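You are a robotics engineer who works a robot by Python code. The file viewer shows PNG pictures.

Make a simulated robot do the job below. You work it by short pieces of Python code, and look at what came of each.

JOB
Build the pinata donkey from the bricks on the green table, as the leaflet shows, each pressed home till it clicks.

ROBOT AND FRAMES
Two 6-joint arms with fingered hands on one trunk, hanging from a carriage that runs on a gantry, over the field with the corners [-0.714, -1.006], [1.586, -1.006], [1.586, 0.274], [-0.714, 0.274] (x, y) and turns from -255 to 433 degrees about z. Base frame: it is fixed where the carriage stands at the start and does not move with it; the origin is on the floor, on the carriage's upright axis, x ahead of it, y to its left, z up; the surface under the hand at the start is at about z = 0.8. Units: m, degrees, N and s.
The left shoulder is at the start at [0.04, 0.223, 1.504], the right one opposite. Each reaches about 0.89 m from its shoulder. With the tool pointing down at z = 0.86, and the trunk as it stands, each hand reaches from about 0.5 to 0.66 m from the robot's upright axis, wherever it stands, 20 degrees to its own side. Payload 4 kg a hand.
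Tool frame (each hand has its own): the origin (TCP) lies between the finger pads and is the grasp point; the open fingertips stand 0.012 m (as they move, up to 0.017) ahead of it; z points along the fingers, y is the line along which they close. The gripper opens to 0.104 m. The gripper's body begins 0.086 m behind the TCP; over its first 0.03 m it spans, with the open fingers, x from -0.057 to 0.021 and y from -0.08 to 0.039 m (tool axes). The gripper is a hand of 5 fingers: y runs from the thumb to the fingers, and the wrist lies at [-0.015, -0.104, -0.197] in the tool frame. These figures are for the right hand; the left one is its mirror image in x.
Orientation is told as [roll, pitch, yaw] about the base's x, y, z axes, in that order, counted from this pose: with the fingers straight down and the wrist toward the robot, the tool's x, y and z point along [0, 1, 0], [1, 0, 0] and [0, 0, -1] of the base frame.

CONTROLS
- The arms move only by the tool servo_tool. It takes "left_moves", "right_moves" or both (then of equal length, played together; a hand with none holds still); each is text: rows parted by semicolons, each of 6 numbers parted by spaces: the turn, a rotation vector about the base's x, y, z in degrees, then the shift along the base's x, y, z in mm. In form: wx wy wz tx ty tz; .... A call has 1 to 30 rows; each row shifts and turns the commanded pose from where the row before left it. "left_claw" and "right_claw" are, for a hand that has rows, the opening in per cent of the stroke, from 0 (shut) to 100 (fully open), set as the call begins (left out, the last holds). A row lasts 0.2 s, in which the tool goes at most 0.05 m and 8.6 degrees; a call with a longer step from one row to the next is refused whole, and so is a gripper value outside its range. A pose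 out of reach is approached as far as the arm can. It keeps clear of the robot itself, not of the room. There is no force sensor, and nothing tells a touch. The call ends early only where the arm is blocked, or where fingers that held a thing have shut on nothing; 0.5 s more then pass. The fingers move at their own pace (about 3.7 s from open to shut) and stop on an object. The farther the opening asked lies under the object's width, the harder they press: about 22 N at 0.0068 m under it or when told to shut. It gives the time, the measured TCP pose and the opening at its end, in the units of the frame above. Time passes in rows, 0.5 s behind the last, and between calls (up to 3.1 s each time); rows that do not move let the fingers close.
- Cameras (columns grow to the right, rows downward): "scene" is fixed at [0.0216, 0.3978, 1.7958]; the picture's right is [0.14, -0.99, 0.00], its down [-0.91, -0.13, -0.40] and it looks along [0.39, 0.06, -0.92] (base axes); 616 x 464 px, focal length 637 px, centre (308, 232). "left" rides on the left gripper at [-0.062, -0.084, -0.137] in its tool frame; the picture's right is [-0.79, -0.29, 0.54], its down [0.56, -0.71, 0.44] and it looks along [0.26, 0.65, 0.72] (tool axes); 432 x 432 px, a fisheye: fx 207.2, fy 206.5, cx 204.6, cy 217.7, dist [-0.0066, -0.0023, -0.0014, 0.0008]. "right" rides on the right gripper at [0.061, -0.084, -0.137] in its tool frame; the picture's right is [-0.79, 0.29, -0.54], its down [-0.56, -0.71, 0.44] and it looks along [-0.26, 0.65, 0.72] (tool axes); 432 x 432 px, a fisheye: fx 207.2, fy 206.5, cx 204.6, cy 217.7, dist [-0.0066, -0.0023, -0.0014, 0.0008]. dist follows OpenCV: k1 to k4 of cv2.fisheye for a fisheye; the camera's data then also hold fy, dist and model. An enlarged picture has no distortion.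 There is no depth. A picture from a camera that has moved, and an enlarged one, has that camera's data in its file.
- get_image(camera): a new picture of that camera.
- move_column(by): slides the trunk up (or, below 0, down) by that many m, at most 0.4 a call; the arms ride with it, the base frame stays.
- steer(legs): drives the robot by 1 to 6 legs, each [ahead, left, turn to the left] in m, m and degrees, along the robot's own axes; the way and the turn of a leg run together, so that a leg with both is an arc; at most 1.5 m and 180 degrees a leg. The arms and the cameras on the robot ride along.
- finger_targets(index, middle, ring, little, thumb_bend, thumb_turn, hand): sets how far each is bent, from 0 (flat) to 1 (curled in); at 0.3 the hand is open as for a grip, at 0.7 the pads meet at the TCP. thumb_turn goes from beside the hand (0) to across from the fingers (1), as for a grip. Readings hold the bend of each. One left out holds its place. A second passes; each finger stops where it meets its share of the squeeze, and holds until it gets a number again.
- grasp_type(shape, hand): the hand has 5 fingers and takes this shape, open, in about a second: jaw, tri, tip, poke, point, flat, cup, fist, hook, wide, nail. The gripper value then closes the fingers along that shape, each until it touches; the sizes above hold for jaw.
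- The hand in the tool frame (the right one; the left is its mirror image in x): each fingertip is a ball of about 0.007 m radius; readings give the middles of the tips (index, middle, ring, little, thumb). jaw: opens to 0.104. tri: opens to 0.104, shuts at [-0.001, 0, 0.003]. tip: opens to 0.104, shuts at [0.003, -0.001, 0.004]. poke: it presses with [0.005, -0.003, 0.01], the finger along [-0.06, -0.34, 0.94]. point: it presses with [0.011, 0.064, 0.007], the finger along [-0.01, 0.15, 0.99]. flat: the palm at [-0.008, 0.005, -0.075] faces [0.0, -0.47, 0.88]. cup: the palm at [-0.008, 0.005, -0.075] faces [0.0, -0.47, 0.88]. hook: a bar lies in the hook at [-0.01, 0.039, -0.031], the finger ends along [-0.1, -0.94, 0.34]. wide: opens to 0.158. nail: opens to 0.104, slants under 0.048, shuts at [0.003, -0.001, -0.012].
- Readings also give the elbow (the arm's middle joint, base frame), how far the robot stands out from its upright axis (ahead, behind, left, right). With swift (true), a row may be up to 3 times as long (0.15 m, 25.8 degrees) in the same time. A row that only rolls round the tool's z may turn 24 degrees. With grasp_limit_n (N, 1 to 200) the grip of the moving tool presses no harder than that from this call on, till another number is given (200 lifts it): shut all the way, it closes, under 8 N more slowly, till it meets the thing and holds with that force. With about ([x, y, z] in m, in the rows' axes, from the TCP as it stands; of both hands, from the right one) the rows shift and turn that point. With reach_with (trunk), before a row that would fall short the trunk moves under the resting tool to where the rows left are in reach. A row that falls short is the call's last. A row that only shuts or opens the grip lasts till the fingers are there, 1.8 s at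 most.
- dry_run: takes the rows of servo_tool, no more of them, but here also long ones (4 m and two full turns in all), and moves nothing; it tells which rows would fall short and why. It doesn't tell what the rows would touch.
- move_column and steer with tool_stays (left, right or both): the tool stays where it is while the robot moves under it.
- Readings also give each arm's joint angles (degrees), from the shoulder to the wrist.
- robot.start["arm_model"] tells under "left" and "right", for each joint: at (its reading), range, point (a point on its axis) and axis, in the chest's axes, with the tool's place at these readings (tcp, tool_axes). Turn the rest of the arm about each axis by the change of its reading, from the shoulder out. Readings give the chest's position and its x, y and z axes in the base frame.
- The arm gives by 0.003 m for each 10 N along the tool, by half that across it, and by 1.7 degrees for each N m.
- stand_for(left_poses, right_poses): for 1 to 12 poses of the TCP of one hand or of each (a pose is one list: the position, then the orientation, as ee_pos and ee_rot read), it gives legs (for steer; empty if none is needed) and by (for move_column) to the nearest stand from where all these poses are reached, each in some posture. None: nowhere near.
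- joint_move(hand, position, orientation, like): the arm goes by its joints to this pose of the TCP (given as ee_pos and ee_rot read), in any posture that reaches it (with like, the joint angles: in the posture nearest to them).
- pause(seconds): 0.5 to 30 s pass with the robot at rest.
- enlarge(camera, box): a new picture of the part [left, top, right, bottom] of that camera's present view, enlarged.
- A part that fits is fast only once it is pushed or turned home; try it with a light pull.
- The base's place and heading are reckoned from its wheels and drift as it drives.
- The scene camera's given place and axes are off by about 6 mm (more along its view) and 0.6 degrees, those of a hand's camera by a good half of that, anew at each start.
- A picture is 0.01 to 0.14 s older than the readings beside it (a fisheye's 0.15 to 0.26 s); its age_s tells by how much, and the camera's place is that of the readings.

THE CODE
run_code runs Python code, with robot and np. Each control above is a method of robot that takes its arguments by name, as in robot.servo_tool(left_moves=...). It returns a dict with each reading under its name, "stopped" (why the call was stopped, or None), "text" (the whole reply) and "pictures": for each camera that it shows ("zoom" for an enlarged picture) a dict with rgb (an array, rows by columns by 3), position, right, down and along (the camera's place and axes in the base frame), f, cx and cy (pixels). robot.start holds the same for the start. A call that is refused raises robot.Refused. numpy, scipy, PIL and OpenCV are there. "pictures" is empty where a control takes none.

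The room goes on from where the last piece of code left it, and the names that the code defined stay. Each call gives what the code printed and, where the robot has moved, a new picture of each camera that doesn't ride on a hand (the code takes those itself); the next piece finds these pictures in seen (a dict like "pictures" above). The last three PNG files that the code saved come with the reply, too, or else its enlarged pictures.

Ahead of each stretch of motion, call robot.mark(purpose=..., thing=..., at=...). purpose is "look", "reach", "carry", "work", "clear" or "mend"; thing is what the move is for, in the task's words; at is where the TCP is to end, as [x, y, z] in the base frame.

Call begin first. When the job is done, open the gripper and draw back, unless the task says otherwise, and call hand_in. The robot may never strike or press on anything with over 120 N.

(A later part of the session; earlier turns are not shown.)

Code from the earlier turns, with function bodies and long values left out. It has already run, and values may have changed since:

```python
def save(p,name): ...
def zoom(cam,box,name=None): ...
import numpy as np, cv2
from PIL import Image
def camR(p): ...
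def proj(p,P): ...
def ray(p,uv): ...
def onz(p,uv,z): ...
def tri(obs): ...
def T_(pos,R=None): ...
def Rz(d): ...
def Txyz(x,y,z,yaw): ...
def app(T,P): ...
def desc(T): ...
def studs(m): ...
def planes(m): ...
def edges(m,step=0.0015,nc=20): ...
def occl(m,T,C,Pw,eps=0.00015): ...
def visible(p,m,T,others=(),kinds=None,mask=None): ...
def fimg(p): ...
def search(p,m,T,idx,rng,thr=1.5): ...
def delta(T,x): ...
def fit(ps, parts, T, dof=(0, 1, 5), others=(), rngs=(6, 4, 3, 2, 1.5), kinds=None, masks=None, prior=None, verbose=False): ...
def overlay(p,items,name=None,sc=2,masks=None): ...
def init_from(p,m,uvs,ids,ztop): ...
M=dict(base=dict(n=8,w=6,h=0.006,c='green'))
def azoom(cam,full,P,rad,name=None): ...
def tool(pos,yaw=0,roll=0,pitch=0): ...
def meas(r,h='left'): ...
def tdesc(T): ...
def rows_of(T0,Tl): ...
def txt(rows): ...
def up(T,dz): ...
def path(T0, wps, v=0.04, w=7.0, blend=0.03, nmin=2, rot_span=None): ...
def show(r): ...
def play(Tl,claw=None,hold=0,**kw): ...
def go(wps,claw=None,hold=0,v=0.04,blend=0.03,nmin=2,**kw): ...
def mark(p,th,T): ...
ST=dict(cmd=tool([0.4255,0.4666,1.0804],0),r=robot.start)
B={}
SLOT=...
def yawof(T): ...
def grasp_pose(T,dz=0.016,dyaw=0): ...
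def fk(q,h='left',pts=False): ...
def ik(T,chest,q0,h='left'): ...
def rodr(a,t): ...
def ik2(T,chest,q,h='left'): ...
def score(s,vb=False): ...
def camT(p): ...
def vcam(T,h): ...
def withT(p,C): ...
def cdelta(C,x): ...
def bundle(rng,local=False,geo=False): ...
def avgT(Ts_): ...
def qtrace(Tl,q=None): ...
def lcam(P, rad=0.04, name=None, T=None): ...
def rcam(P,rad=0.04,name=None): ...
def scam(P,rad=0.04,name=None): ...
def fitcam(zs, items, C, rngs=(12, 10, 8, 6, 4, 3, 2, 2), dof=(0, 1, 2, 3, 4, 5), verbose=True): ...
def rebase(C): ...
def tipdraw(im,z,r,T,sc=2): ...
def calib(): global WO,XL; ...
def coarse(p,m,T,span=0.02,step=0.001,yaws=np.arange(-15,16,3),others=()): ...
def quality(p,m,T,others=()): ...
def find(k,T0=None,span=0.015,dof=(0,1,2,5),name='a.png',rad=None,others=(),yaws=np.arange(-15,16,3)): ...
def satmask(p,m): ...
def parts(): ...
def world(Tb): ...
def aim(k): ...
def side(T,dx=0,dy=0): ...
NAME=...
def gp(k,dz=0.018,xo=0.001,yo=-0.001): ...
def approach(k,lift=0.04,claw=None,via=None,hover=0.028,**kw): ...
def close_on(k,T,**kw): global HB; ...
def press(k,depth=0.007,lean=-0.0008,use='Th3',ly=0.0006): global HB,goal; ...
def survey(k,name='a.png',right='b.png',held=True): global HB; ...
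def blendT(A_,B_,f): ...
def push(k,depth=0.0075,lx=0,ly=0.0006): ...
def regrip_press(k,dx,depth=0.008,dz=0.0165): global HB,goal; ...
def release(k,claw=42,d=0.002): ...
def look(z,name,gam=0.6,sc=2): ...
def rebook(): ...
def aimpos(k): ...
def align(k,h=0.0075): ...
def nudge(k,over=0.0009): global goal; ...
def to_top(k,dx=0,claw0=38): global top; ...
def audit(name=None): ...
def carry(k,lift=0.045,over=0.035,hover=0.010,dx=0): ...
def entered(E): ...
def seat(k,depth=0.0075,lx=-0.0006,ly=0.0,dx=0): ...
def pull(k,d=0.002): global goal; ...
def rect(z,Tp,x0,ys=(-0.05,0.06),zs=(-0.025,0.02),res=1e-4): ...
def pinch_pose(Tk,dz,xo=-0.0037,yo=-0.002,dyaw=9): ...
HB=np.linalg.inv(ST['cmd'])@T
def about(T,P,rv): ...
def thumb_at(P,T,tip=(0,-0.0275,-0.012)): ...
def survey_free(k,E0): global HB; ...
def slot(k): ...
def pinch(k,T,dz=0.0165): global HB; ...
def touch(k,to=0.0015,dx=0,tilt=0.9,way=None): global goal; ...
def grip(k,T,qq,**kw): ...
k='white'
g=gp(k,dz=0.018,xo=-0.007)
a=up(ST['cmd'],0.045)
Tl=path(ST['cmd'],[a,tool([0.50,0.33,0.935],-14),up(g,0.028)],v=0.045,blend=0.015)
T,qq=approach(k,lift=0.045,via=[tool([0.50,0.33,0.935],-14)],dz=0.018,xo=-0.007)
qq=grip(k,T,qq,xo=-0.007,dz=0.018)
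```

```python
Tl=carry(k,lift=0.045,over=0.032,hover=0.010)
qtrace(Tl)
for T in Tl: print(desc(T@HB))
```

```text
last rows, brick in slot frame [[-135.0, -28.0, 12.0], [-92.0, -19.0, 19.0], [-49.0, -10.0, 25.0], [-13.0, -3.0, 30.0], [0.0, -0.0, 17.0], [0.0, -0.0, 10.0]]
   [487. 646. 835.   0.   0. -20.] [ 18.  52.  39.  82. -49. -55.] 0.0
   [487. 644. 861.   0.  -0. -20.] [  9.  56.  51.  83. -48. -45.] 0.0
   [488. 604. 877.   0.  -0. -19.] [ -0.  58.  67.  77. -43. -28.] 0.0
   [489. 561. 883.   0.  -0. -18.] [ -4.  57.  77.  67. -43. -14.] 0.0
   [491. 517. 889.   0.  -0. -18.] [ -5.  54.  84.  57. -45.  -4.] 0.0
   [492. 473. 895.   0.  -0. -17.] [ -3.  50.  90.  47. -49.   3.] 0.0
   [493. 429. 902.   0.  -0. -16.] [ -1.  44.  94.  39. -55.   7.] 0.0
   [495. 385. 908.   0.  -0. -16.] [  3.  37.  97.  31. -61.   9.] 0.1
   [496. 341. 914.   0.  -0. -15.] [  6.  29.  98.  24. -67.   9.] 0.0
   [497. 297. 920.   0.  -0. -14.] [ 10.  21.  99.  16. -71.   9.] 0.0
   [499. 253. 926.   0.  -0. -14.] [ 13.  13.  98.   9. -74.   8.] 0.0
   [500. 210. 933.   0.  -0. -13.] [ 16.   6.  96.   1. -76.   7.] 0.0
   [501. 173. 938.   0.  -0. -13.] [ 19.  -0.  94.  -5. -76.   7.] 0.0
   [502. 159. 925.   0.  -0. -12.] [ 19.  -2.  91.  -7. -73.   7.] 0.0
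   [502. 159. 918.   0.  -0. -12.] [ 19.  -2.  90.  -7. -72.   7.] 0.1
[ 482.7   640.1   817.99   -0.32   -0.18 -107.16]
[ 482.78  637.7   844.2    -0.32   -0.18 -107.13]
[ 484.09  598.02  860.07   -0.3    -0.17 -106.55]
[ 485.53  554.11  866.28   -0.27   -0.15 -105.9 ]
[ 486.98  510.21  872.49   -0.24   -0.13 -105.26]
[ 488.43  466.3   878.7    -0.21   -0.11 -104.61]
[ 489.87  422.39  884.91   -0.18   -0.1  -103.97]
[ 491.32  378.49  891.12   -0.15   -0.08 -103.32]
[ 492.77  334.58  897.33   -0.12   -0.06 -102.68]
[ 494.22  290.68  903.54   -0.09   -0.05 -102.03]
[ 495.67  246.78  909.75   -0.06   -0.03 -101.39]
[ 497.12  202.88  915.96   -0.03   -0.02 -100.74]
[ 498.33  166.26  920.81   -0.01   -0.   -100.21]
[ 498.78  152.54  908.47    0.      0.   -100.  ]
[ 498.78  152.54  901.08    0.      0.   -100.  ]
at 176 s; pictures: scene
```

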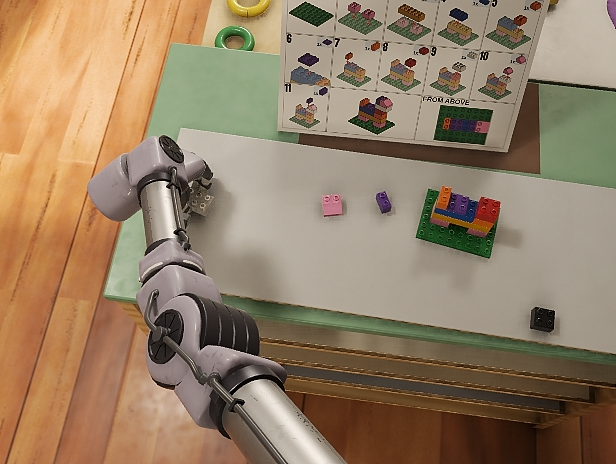

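```python
Tl=carry(k,lift=0.065,over=0.034,hover=0.010)
play(Tl); E=survey(k)
```

```text
last rows, brick in slot frame [[-128.0, -27.0, 20.0], [-86.0, -18.0, 25.0], [-45.0, -9.0, 29.0], [-10.0, -2.0, 32.0], [0.0, -0.0, 17.0], [0.0, -0.0, 10.0]]
t 180.1 stop None cmd [501.69 159.33 917.82   0.2   -0.31 -12.47] meas [499.7 156.1 917.7   0.   -0.2 -12.6] w 0.0242
   tips [[-6.7, 20.4, 3.8], [9.8, 19.3, 3.4], [0.5, -22.0, 3.0]] bend [0.61, 0.61, 1.0, 1.0, 0.59, 1.0] chest z 1.3518
L base [506.69 194.04 805.33  -0.17   0.08 -99.88] 0.291 R base [ 505.45  191.54  808.23   -0.08   -0.1  -100.02] 0.257 
hand [ -7.2   -1.61  16.6  179.74  -0.01 177.65] 
err L [ 1.99 -1.29 12.92  0.3   0.09 -0.26] 0.267 381 
err L+R [ 1.98 -1.2  12.84  0.23  0.11 -0.23] 0.41
at 180 s; pictures: scene, a.png, b.png
```

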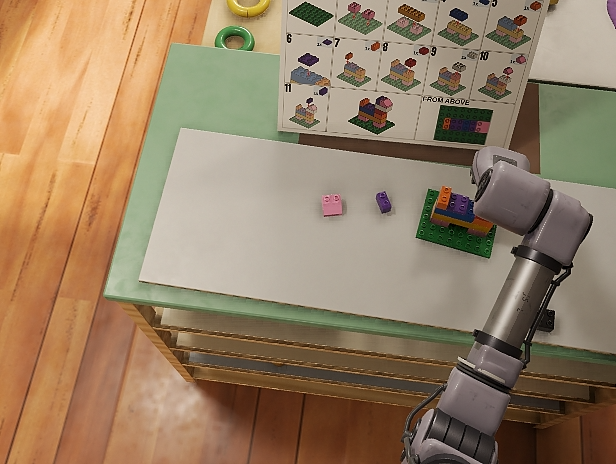

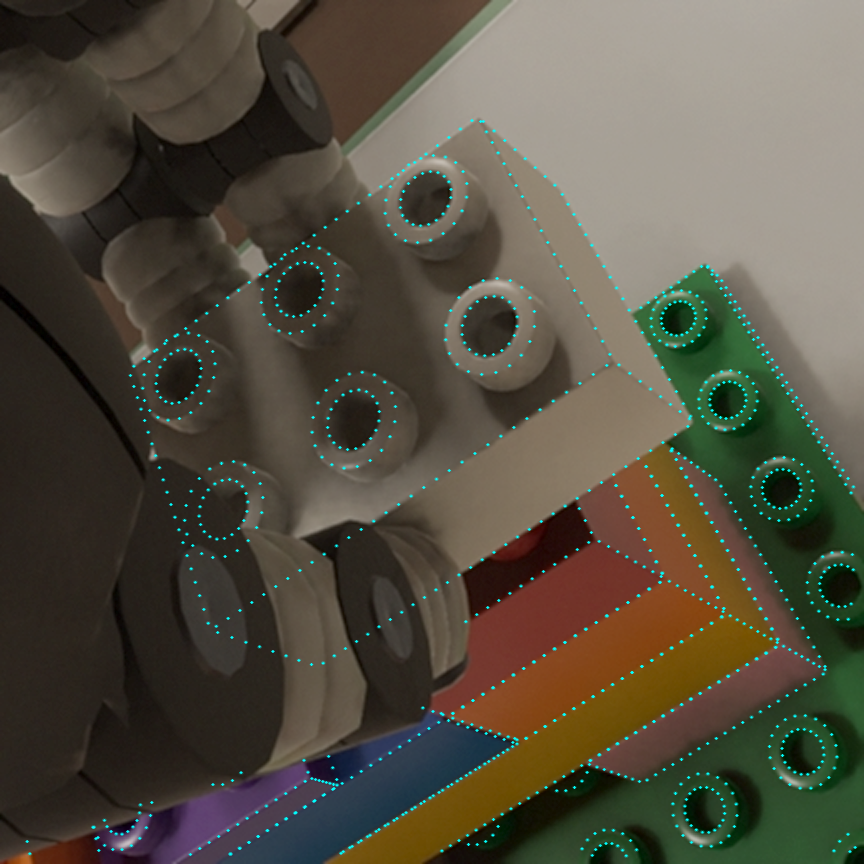

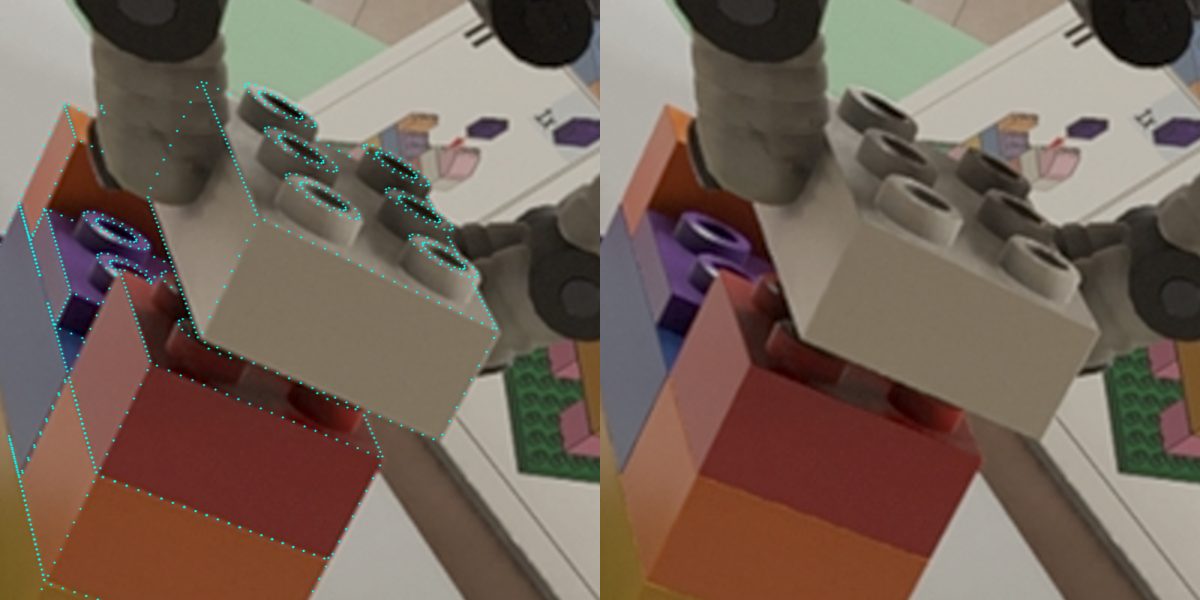

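```python
a=robot.enlarge(camera='scene',box=[420,40,530,150])['pictures']['zoom']['rgb']
b=robot.enlarge(camera='scene',box=[280,80,410,145])['pictures']['zoom']['rgb']
Image.fromarray(cv2.resize(np.asarray(a),None,fx=1.8,fy=1.8,interpolation=cv2.INTER_CUBIC)).save('a.png')
Image.fromarray(cv2.resize(np.asarray(b),None,fx=1.8,fy=1.8,interpolation=cv2.INTER_CUBIC)).save('b.png')
```

```text
at 180 s; pictures: a.png, b.png
```

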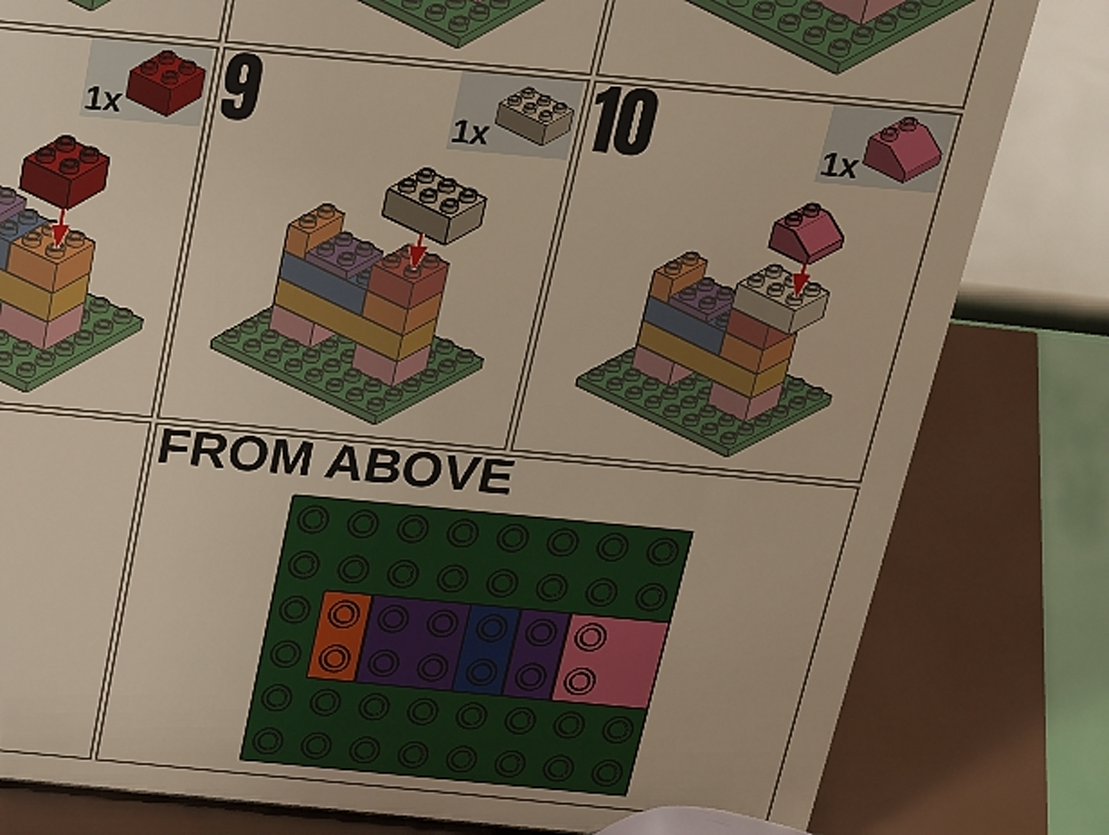

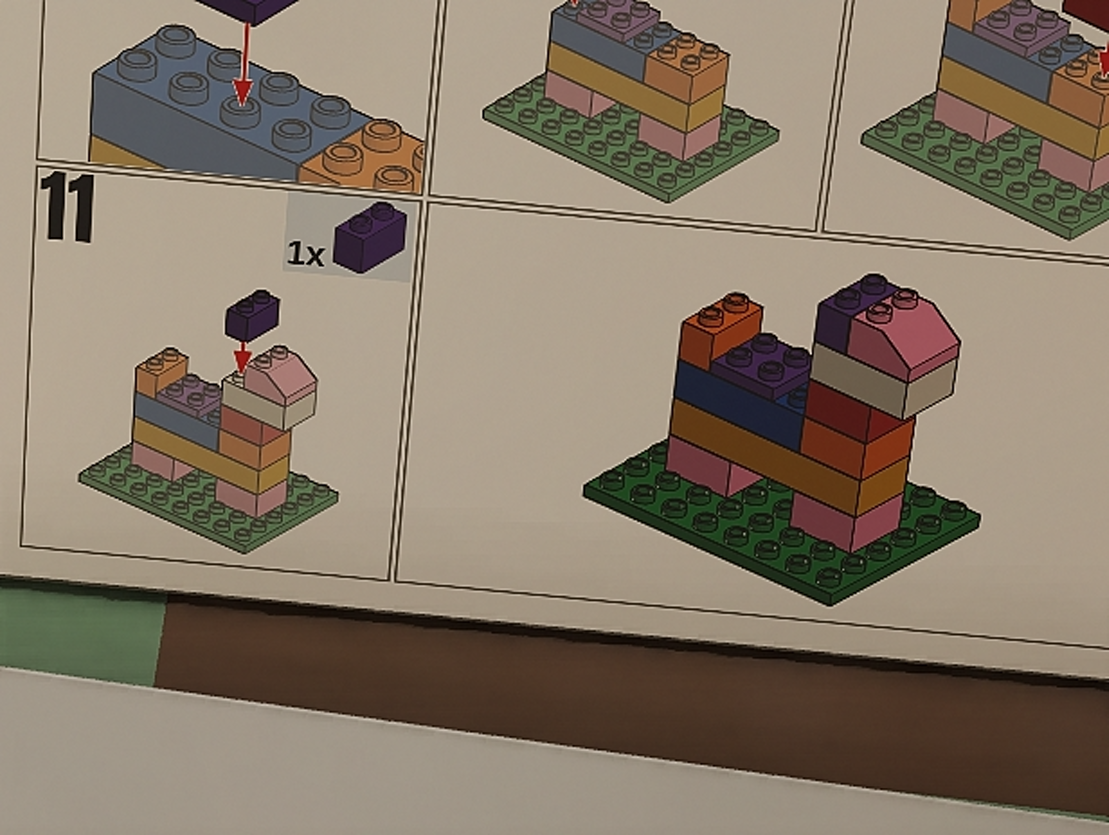

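```python
E=seat(k,depth=0.008,lx=-0.0003,ly=0.0,dx=0.0004)
```

```text
t 181.6 stop None cmd [503.11 160.7  906.48   0.2   -0.31 -12.46] meas [502.4 158.  909.9  -0.2  -0.4 -12.6] w 0.0249
   tips [[-7.2, 19.1, 2.9], [10.2, 17.4, 3.4], [1.0, -22.0, 3.3]] bend [0.62, 0.62, 1.0, 1.0, 0.59, 1.0] chest z 1.3519
L base [504.93 193.14 803.85  -0.41   0.18 -99.95] 0.287 R base [ 505.37  191.56  808.11   -0.13   -0.13 -100.  ] 0.268 
hand [ -7.19  -2.45  15.75 179.57  -0.   177.67] 
err L [-0.9   0.19  4.19  0.31  0.02 -0.14] 0.223 381 
err L+R [-0.98  0.42  3.89  0.29  0.02 -0.19] 0.358
t 182.7 stop None cmd [502.53 159.81 906.48   0.2   -0.31 -12.46] meas [502.4 157.7 909.9  -0.1  -0.4 -12.6] w 0.0245
   tips [[-7.2, 19.1, 2.9], [9.1, 18.0, 3.8], [1.3, -21.6, 3.0]] bend [0.62, 0.62, 1.0, 1.0, 0.58, 1.0] chest z 1.352
L base [504.76 192.34 803.42  -0.45   0.13 -99.94] 0.285 R base [ 505.03  191.15  807.92   -0.15   -0.14 -100.  ] 0.277 
hand [ -7.04  -2.15  16.17 179.49   0.04 178.06] 
err L [-0.84  0.1   4.07  0.29  0.01 -0.62] 0.263 377 
err L+R [-0.88  0.26  3.88  0.26  0.03 -0.58] 0.348
t 183.8 stop None cmd [502.12 158.99 906.48   0.2   -0.31 -12.46] meas [501.9 159.3 909.1   0.1  -0.3 -12.7] w 0.0249
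   tips [[-7.2, 19.1, 2.9], [9.1, 18.0, 3.8], [-0.2, -21.5, 1.6]] bend [0.61, 0.61, 1.0, 1.0, 0.58, 1.0] chest z 1.352
L base [ 505.01  192.21  804.53   -0.47    0.09 -100.27] 0.288 R base [ 505.44  191.58  807.62   -0.13   -0.12 -100.33] 0.269 
hand [ -7.1   -2.19  16.02 179.41   0.29 177.94] 
err L [ 0.09 -0.3   3.16  0.27 -0.21 -0.1 ] 0.284 374 
err L+R [ 0.02 -0.11  2.88  0.2  -0.2  -0.13] 0.388
t 184.8 stop None cmd [502.17 159.28 896.98   0.2   -0.31 -12.46] meas [502.6 157.9 905.7  -0.2  -0.6 -12.5] w 0.0258
   tips [[-6.5, 18.4, 2.6], [10.3, 16.5, 3.1], [-0.2, -22.6, 1.8]] bend [0.62, 0.63, 1.0, 1.0, 0.57, 1.0] chest z 1.352
L base [ 503.69  192.58  799.14   -0.73    0.16 -100.19] 0.284 R base [ 505.26  191.21  807.89   -0.2    -0.15 -100.3 ] 0.272 
hand [ -7.33  -2.97  15.07 178.93   0.09 177.63] 
err L [ 0.03 -0.13  0.05  0.01 -0.05  0.12] 0.261 373 
err L+R [-0.04  0.07 -0.23 -0.03 -0.07  0.1 ] 0.398
at 185 s; pictures: scene, a.png, b.png
```

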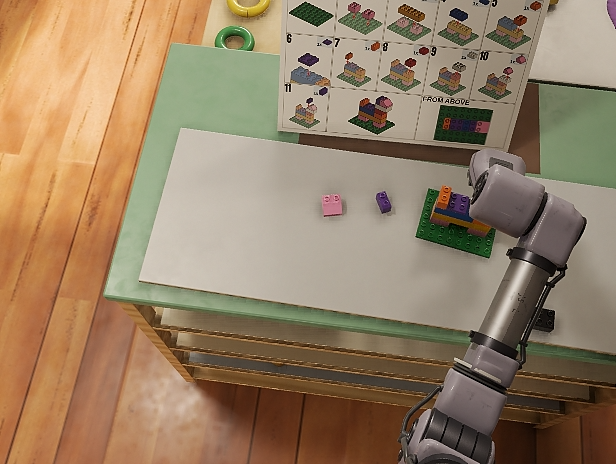

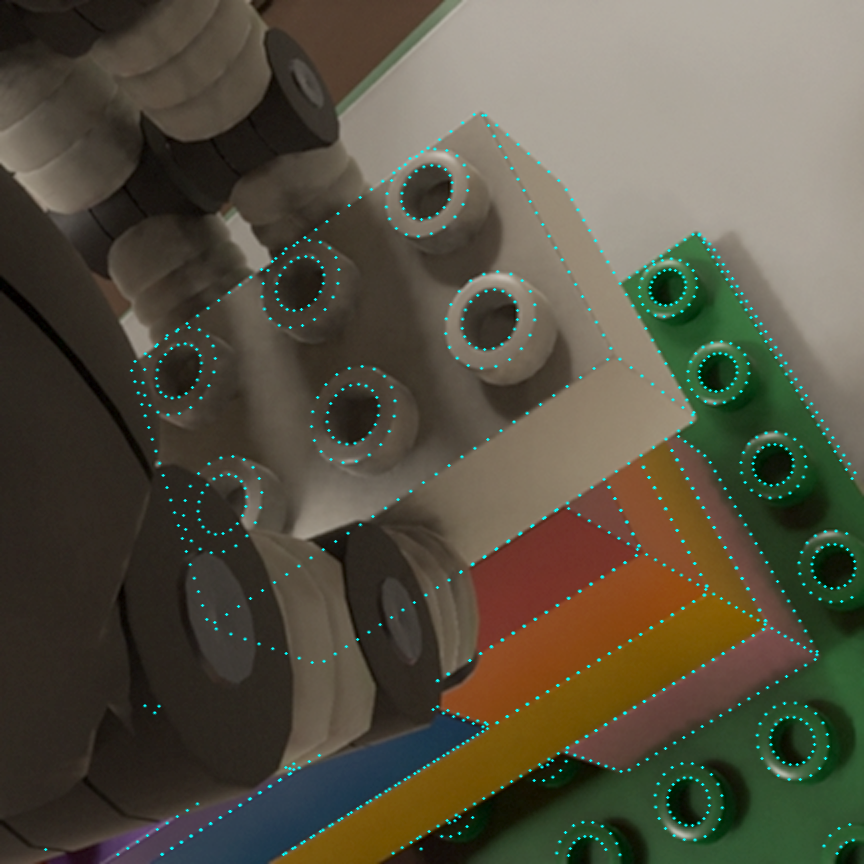

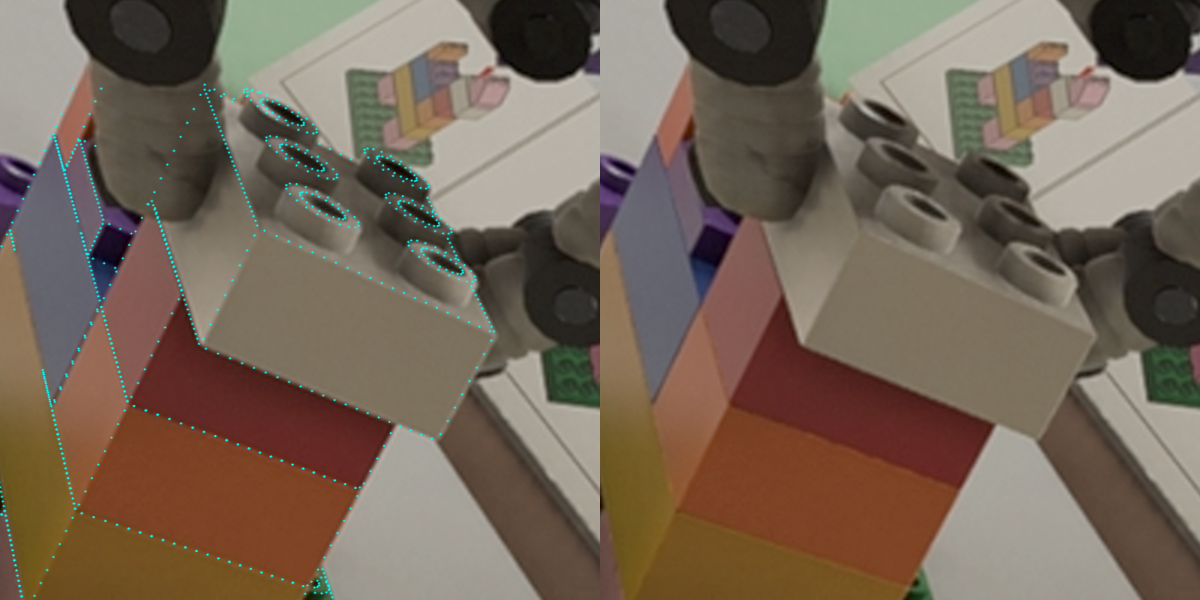

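```python
E=pull(k,d=0.0015)
if abs(E[2,3])<0.0007:
    E=release(k,d=0.0015); rebook()
```

```text
t 185.5 stop None cmd [502.47 159.23 907.74   0.2   -0.31 -12.46] meas [502.3 157.  907.4  -0.1  -0.2 -12.6] w 0.0242
   tips [[-7.5, 19.3, 3.0], [9.9, 17.2, 4.2], [-0.3, -22.4, 2.7]] bend [0.61, 0.62, 1.0, 1.0, 0.58, 1.0] chest z 1.3514
L base [ 504.59  192.58  809.35   -0.49    0.24 -100.23] 0.297 R base [ 505.05  191.87  807.96   -0.17   -0.13 -100.29] 0.277 
hand [ -7.24  -2.77  15.62 179.13   0.03 177.67] 
err L [ 0.   -0.13  0.1   0.01 -0.11  0.06] 0.251 373 
err L+R [-0.07  0.07 -0.18 -0.07 -0.09  0.1 ] 0.389
t 186.7 stop None cmd [502.47 159.23 905.94   0.2   -0.31 -12.46] meas [501.9 158.  904.1  -0.1  -0.1 -12.6] w 0.0439
   tips [[-7.4, 28.4, 3.9], [9.8, 29.4, 4.1], [0.6, -30.5, 2.4]] bend [0.53, 0.53, 0.98, 0.99, 0.54, 1.0] chest z 1.3518
L base [ 505.58  192.04  809.2    -0.35    0.11 -100.23] 0.305 R base [ 505.75  190.97  808.11   -0.13   -0.14 -100.38] 0.27 
hand [ -7.24  -2.77  15.62 179.13   0.03 177.67] 
err L [ 0.05 -0.1  -0.06  0.08 -0.1   0.04] 0.224 381 
err L+R [ 0.02 -0.   -0.16  0.07 -0.09  0.05] 0.391
rebook [ 0.1679 -1.0726 -1.1963]
at 187 s; pictures: scene, a.png, b.png
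```

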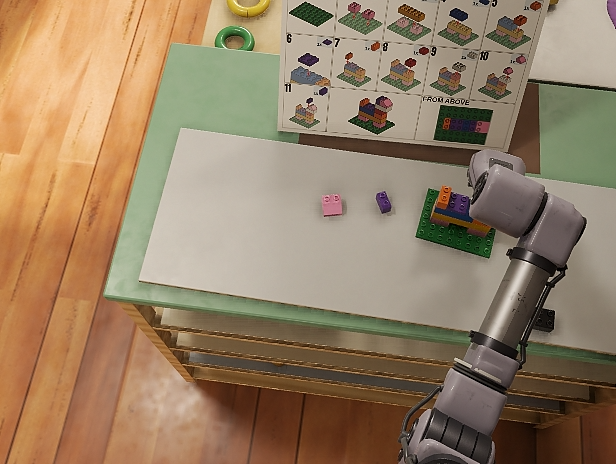

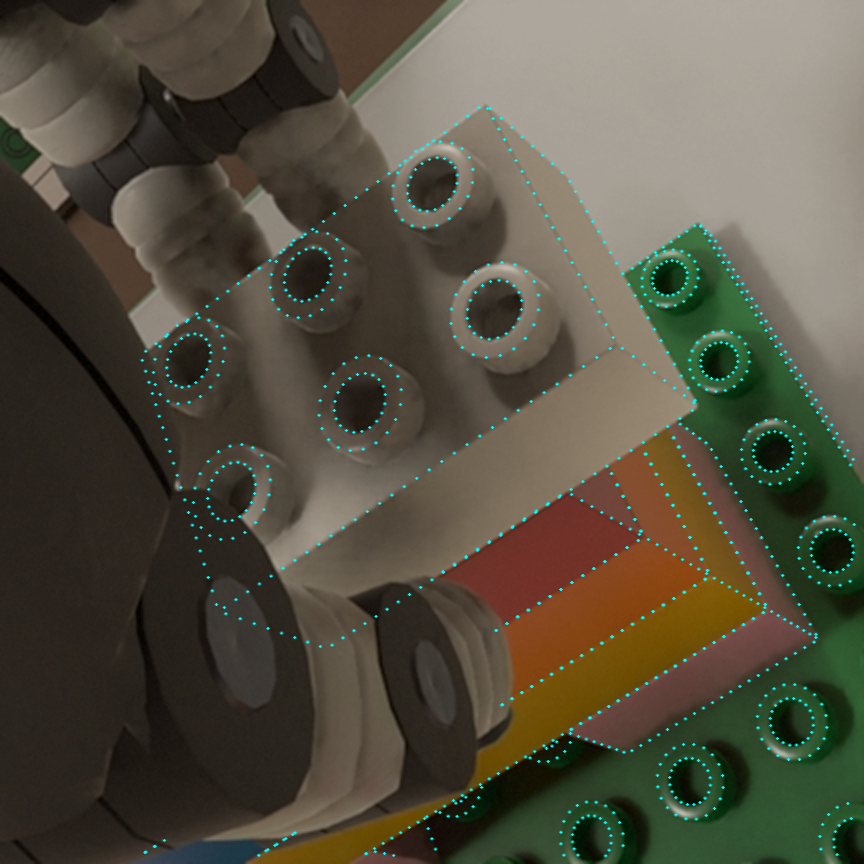

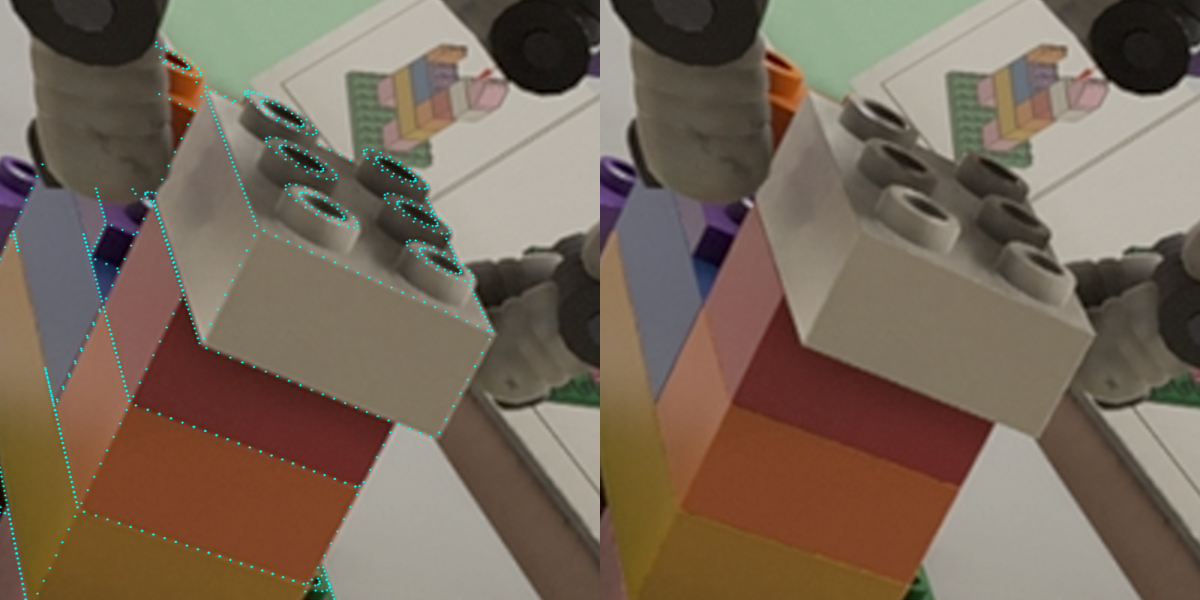

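```python
k='slope'
print({a:(b if np.isscalar(b) else type(b)) for a,b in M[k].items()})
z=scam(B[k][:3,3]+[0,0,0.01],0.04); Tn,inf=fit(z,M[k],B[k],dof=(0,1,5),rngs=(6,4,3,2)); print(desc(B[k]),desc(Tn),inf['med']); overlay(z,[(M[k],Tn)],'a.png')
g=gp(k,dz=0.0148,xo=-0.002)
print('tool in brick', desc(np.linalg.inv(B[k])@g))
via=[tool([0.505,0.29,0.938],-42)]
Tl=path(ST['cmd'],[up(ST['cmd'],0.04)]+via+[up(g,0.03)],v=0.045,blend=0.015)
print(robot.dry_run(left_moves=txt(rows_of(ST['cmd'],Tl+[g])))['text'])
print(qtrace(Tl+[g]))
```

```text
{'n': 2, 'w': 2, 'h': 0.0192, 'slope': True, 'lo': np.float64(0.0068393943849765475), 'c': 'pink'}
[ 506.86  409.98  808.      0.      0.   -166.47] [ 507.02  409.94  808.      0.      0.   -166.44] 0.197
tool in brick [  -2.     1.    14.8 -180.     0.  -180. ]
every row is in reach
left fingertips at the last pose, as now bent (base frame): [[0.507, 0.379, 0.819], [0.524, 0.384, 0.819], [0.533, 0.422, 0.883], [0.546, 0.428, 0.889], [0.501, 0.439, 0.821]]
   [503. 158. 913.   0.  -0. -12.] [ 19.  -2.  89.  -7. -71.   7.] 0.1
   [503. 161. 938.   0.  -0. -13.] [ 20.  -2.  93.  -6. -76.   6.] 0.0
   [503. 191. 943.   0.  -0. -20.] [ 19.   5.  96.   5. -78.   1.] 0.0
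   [504. 221. 942.   0.  -0. -26.] [ 17.  12.  98.  16. -77.  -5.] 0.0
   [504. 250. 940.   0.  -0. -33.] [ 16.  19.  98.  27. -77. -10.] 0.0
   [505. 280. 938.   0.  -0. -40.] [ 15.  26.  96.  38. -75. -16.] 0.0
   [506. 305. 927.   0.  -0. -46.] [ 14.  31.  93.  47. -73. -25.] 0.1
   [506. 329. 910.   0.  -0. -53.] [ 15.  34.  87.  55. -72. -36.] 0.1
   [507. 352. 894.   0.  -0. -60.] [ 17.  36.  80.  62. -73. -48.] 0.0
   [508. 375. 878.   0.  -0. -66.] [ 21.  37.  71.  66. -76. -61.] 0.0
   [509. 394. 864.   0.  -0. -72.] [ 25.  37.  61.  68. -78. -72.] 0.0
   [509. 406. 856.   0.  -0. -75.] [ 28.  37.  54.  68. -80. -80.] 0.1
   [509. 409. 853.   0.   0. -76.] [ 30.  37.  51.  68. -81. -83.] 0.0
   [509. 409. 823.   0.   0. -76.] [ 35.  34.  39.  65. -78. -90.] 0.0
[ 34.979   34.145   38.6654  65.4773 -77.9271 -90.4131]
at 187 s; pictures: scene, a.png
```

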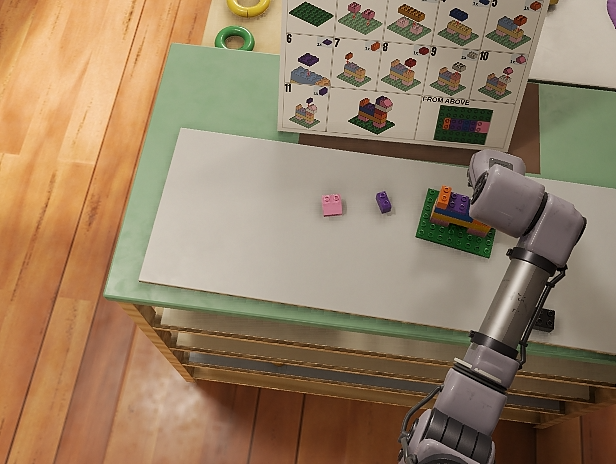

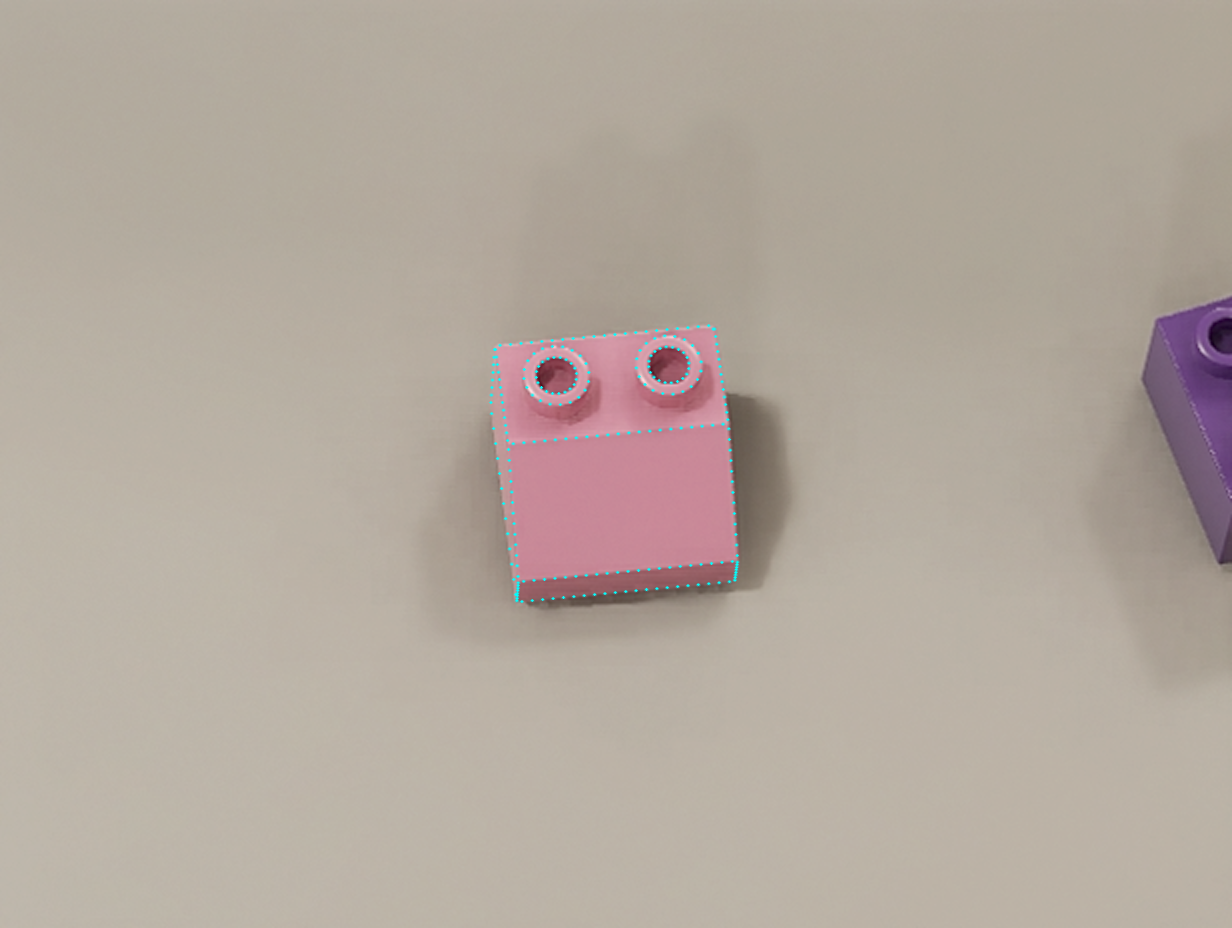

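```python
T,qq=approach(k,lift=0.04,via=via,hover=0.03,dz=0.0148,xo=-0.002)
print('in tool',desc(np.linalg.inv(ST['cmd'])@T))
zz=audit('b.png')
```

```text
t 189.8 stop None cmd [509.04 409.48 852.8    0.     0.   -76.47] meas [508.2 408.8 852.3  -0.1  -0.2 -76.2] w 0.0446
   tips [[-7.4, 28.4, 3.9], [9.8, 29.4, 4.1], [0.6, -30.5, 2.4]] bend [0.54, 0.53, 0.95, 0.96, 0.52, 1.0] chest z 1.3518
slope [ 507.38  410.15  807.85    0.      0.   -166.88] shift [ 0.5  0.2 -0.2] q 0.77 med 0.238 sd [0.042 0.04  0.094 0.052]
in tool [  -1.45   -1.04   44.95 -180.      0.   -179.59]
base [ 505.87  192.22  808.47    0.      0.   -100.36] 0.194 1201
base [ 505.95  191.97  807.87    0.      0.   -100.36] 0.228 1414
   pinkA [-0.02 -0.03  0.03 -0.63  0.2   0.23] 152 [0.03  0.019 0.059 0.077 0.101 0.057]
   pinkB [-0.15 -0.09  0.23 -0.66  0.07  0.44] 147 [0.043 0.063 0.07  0.195 0.134 0.121]
   yellow [-0.02  0.05  0.37 -0.26  0.    0.06] 388 [0.025 0.021 0.042 0.048 0.052 0.026]
   blue [-0.02  0.34  0.12  0.41 -0.13 -0.06] 364 [0.098 0.049 0.198 0.117 0.112 0.068]
   orange [-0.    0.2   0.25 -0.26 -0.29  0.08] 193 [0.026 0.052 0.035 0.132 0.082 0.075]
   plate [-0.08  0.24 -0.17 -0.53  0.1   0.1 ] 376 [0.036 0.043 0.061 0.219 0.153 0.116]
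   tail [-0.1   0.29 -0.24 -0.51  0.07 -0.02] 297 [0.064 0.035 0.065 0.11  0.172 0.107]
   red [-0.11  0.3   0.23 -0.2  -0.21 -0.03] 144 [0.017 0.011 0.017 0.039 0.094 0.026]
   white [-0.16  0.48 -0.   -0.04 -0.08  0.14] 818 [0.025 0.02  0.019 0.048 0.064 0.04 ]
at 190 s; pictures: scene, a.png, b.png
```

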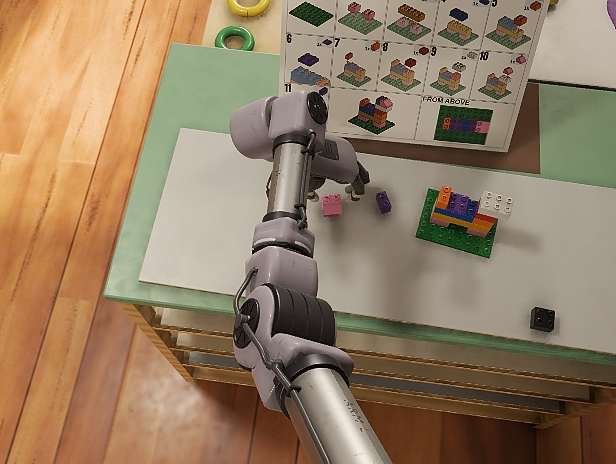

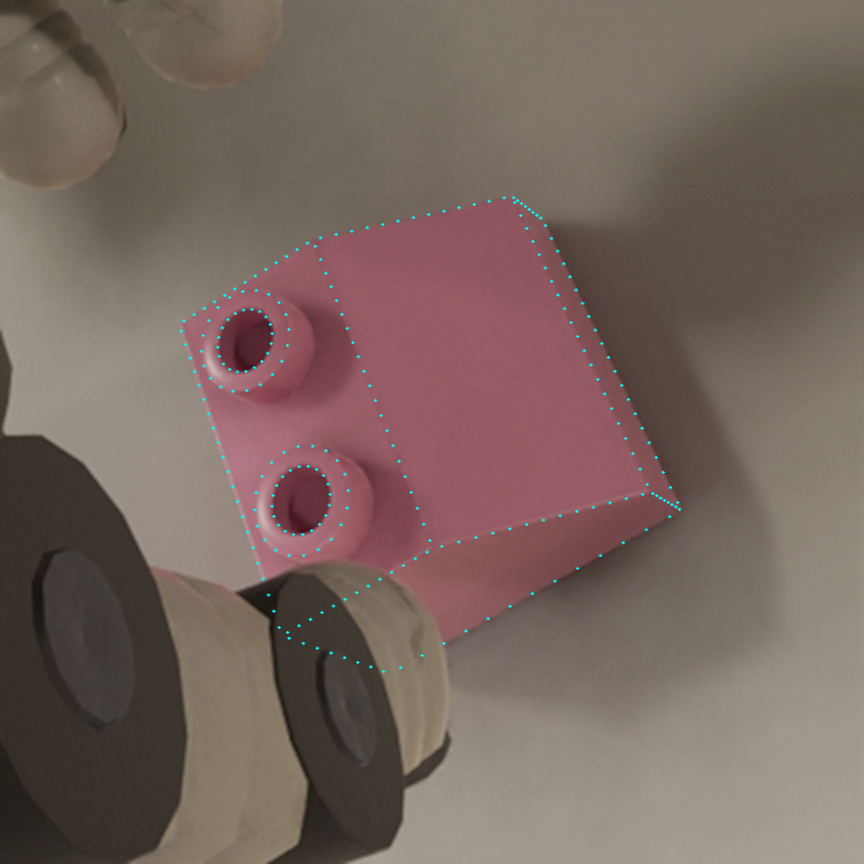

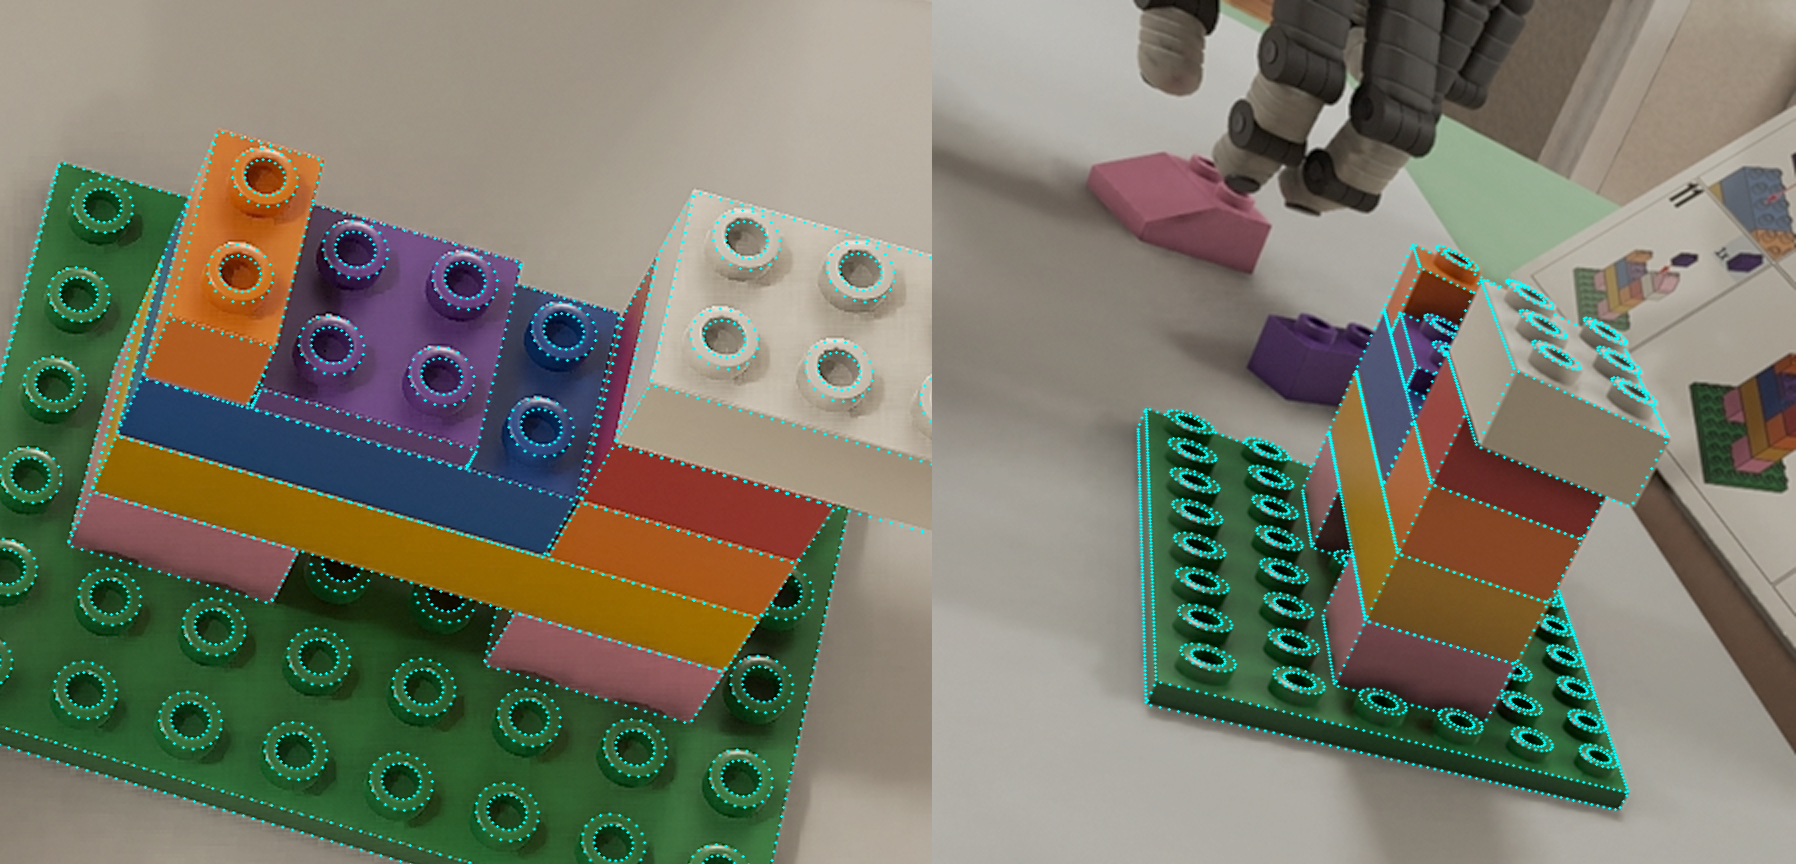

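```python
qq=grip(k,T,qq,xo=-0.002,dz=0.0152)
```

```text
t 191.1 stop None cmd [509.35 409.56 822.11   0.     0.   -76.88] meas [508.2 409.4 822.   -0.2  -0.3 -76.7] w 0.0446
   tips [[-7.4, 28.4, 3.9], [9.8, 29.4, 4.1], [0.6, -30.5, 2.4]] bend [0.54, 0.53, 0.95, 0.96, 0.52, 1.0] chest z 1.3518
slope [ 507.78  409.47  806.14    0.      0.   -166.93] shift [ 0.6 -0.6 -0.8] q 0.85 med 0.214 sd [0.033 0.033 0.062 0.038]
t 192.8 stop None cmd [509.35 409.56 822.11   0.     0.   -76.88] meas [508.2 409.4 822.2  -0.2  -0.2 -76.7] w 0.0255
   tips [[-7.4, 19.3, 2.7], [10.1, 18.3, 4.1], [0.5, -22.5, 3.1]] bend [0.61, 0.62, 0.99, 0.99, 0.58, 1.0] chest z 1.3518
slope [ 506.87  411.32  807.15    0.16    0.12 -164.26] shift [-0.9  1.9  1. ] q 0.77 med 0.178 sd [0.039 0.049 0.071 0.065 0.052 0.044]
in hand [  -2.01   -2.28   14.96 -179.84   -0.12  177.38]
at 193 s; pictures: scene, a.png, c.png
```

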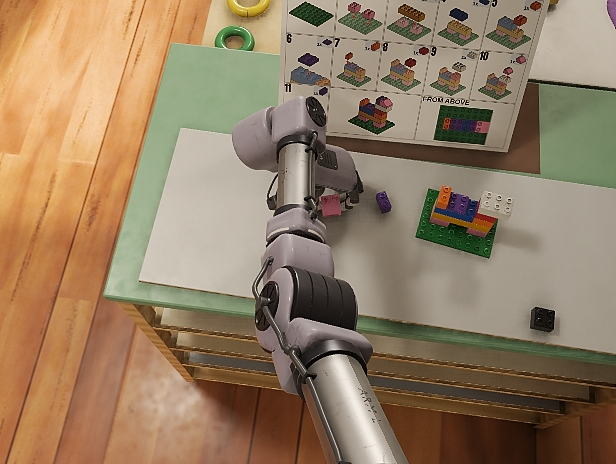

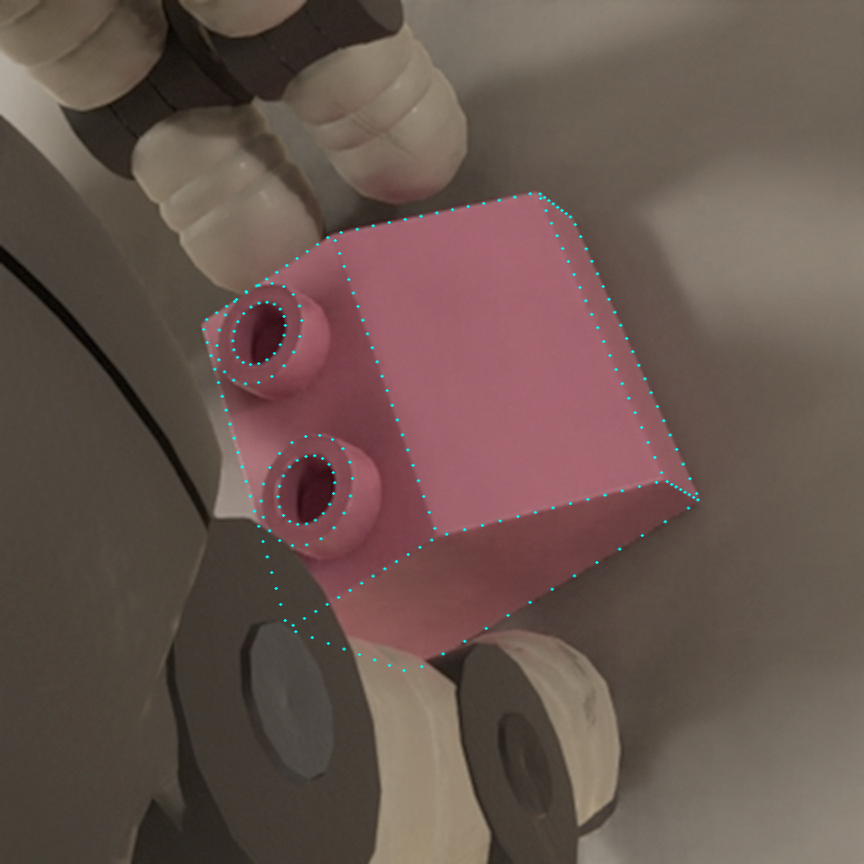

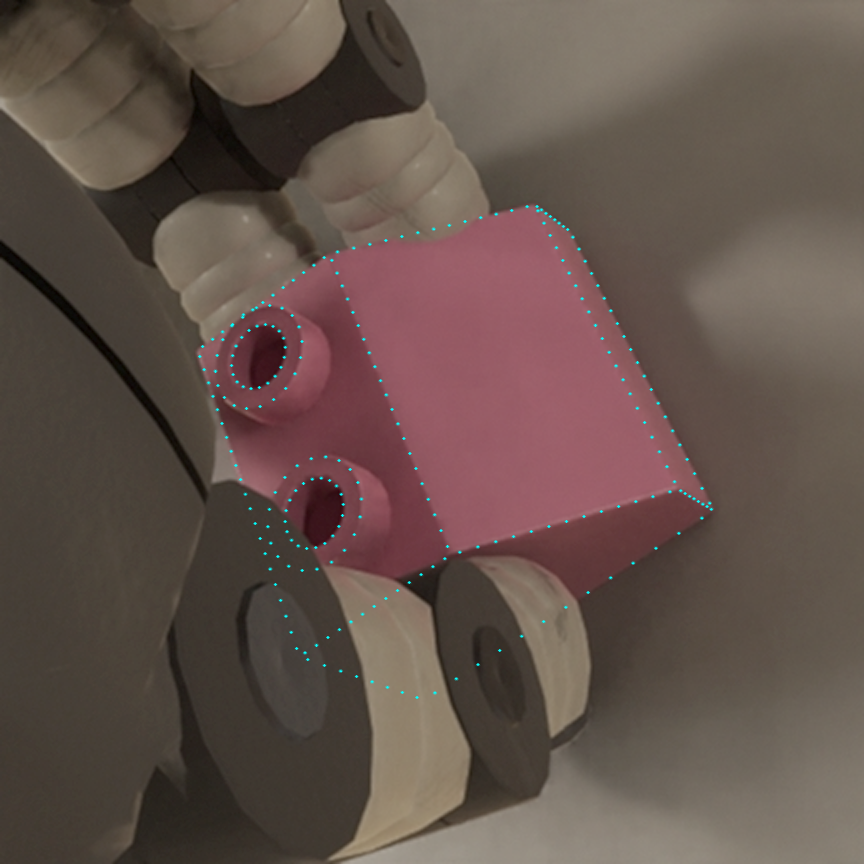

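```python
goal=B['base']@slot(k)@np.linalg.inv(HB); mark('carry',NAME[k],goal)
v1=blendT(ST['cmd'],goal,0.42); v1[2,3]=0.945
Tl=path(ST['cmd'],[up(ST['cmd'],0.05),v1,up(goal,0.032),up(goal,0.009)],v=0.045,blend=0.02)
d=robot.dry_run(left_moves=txt(rows_of(ST['cmd'],Tl+[up(goal,-0.012)])))['text']; print(d[:60]); assert d.startswith('every row')
for T_i in Tl: print(desc(T_i@HB))
ok=all((T_i@HB)[2,3]>0.915 for T_i in Tl if 0.2<T_i[1,3]<0.31)
print(ok)
if ok:
    play(Tl); E=survey(k)
```

```text
every row is in reach
left fingertips at the last pose, as n
[ 506.87  411.32  815.4     0.16    0.12 -164.26]
[ 506.87  411.17  840.17    0.16    0.12 -164.23]
[ 505.98  389.68  871.14    0.15    0.1  -159.07]
[ 504.91  362.93  888.71    0.14    0.08 -152.64]
[ 503.87  336.16  906.15    0.13    0.07 -146.22]
[ 502.87  309.38  922.93    0.12    0.05 -139.8 ]
[ 501.91  282.59  930.84    0.1     0.04 -133.38]
[ 500.98  255.8   933.5     0.08    0.03 -126.96]
[ 500.1   229.01  935.62    0.06    0.02 -120.54]
[ 499.25  202.22  937.74    0.04    0.01 -114.11]
[ 498.44  175.45  939.86    0.02    0.   -107.69]
[ 497.79  153.14  940.13    0.01    0.   -102.34]
[ 497.56  144.89  926.16    0.      0.   -100.36]
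[ 497.56  144.89  919.28    0.      0.   -100.36]
True
t 196.1 stop None cmd [500.27 146.36 934.23  -0.12   0.15 -12.98] meas [498.7 145.3 935.9  -0.2   0.3 -13.5] w 0.0241
   tips [[-6.4, 19.4, 4.3], [10.1, 18.3, 4.1], [1.5, -22.3, 2.3]] bend [0.61, 0.61, 1.0, 1.0, 0.58, 1.0] chest z 1.3518
L base [505.86 190.28 806.11  -0.19  -0.11 -99.95] 0.303 R base [ 505.83  191.12  808.24   -0.21   -0.12 -100.35] 0.287 
hand [ -1.99  -2.57  15.04 179.81   0.52 177.24] 
err L [-1.68 -1.2  10.85 -0.03 -0.34 -0.37] 0.209 200 
err L+R [-1.69 -1.11 10.72 -0.16 -0.53 -0.27] 0.245
at 196 s; pictures: scene, a.png, b.png
```

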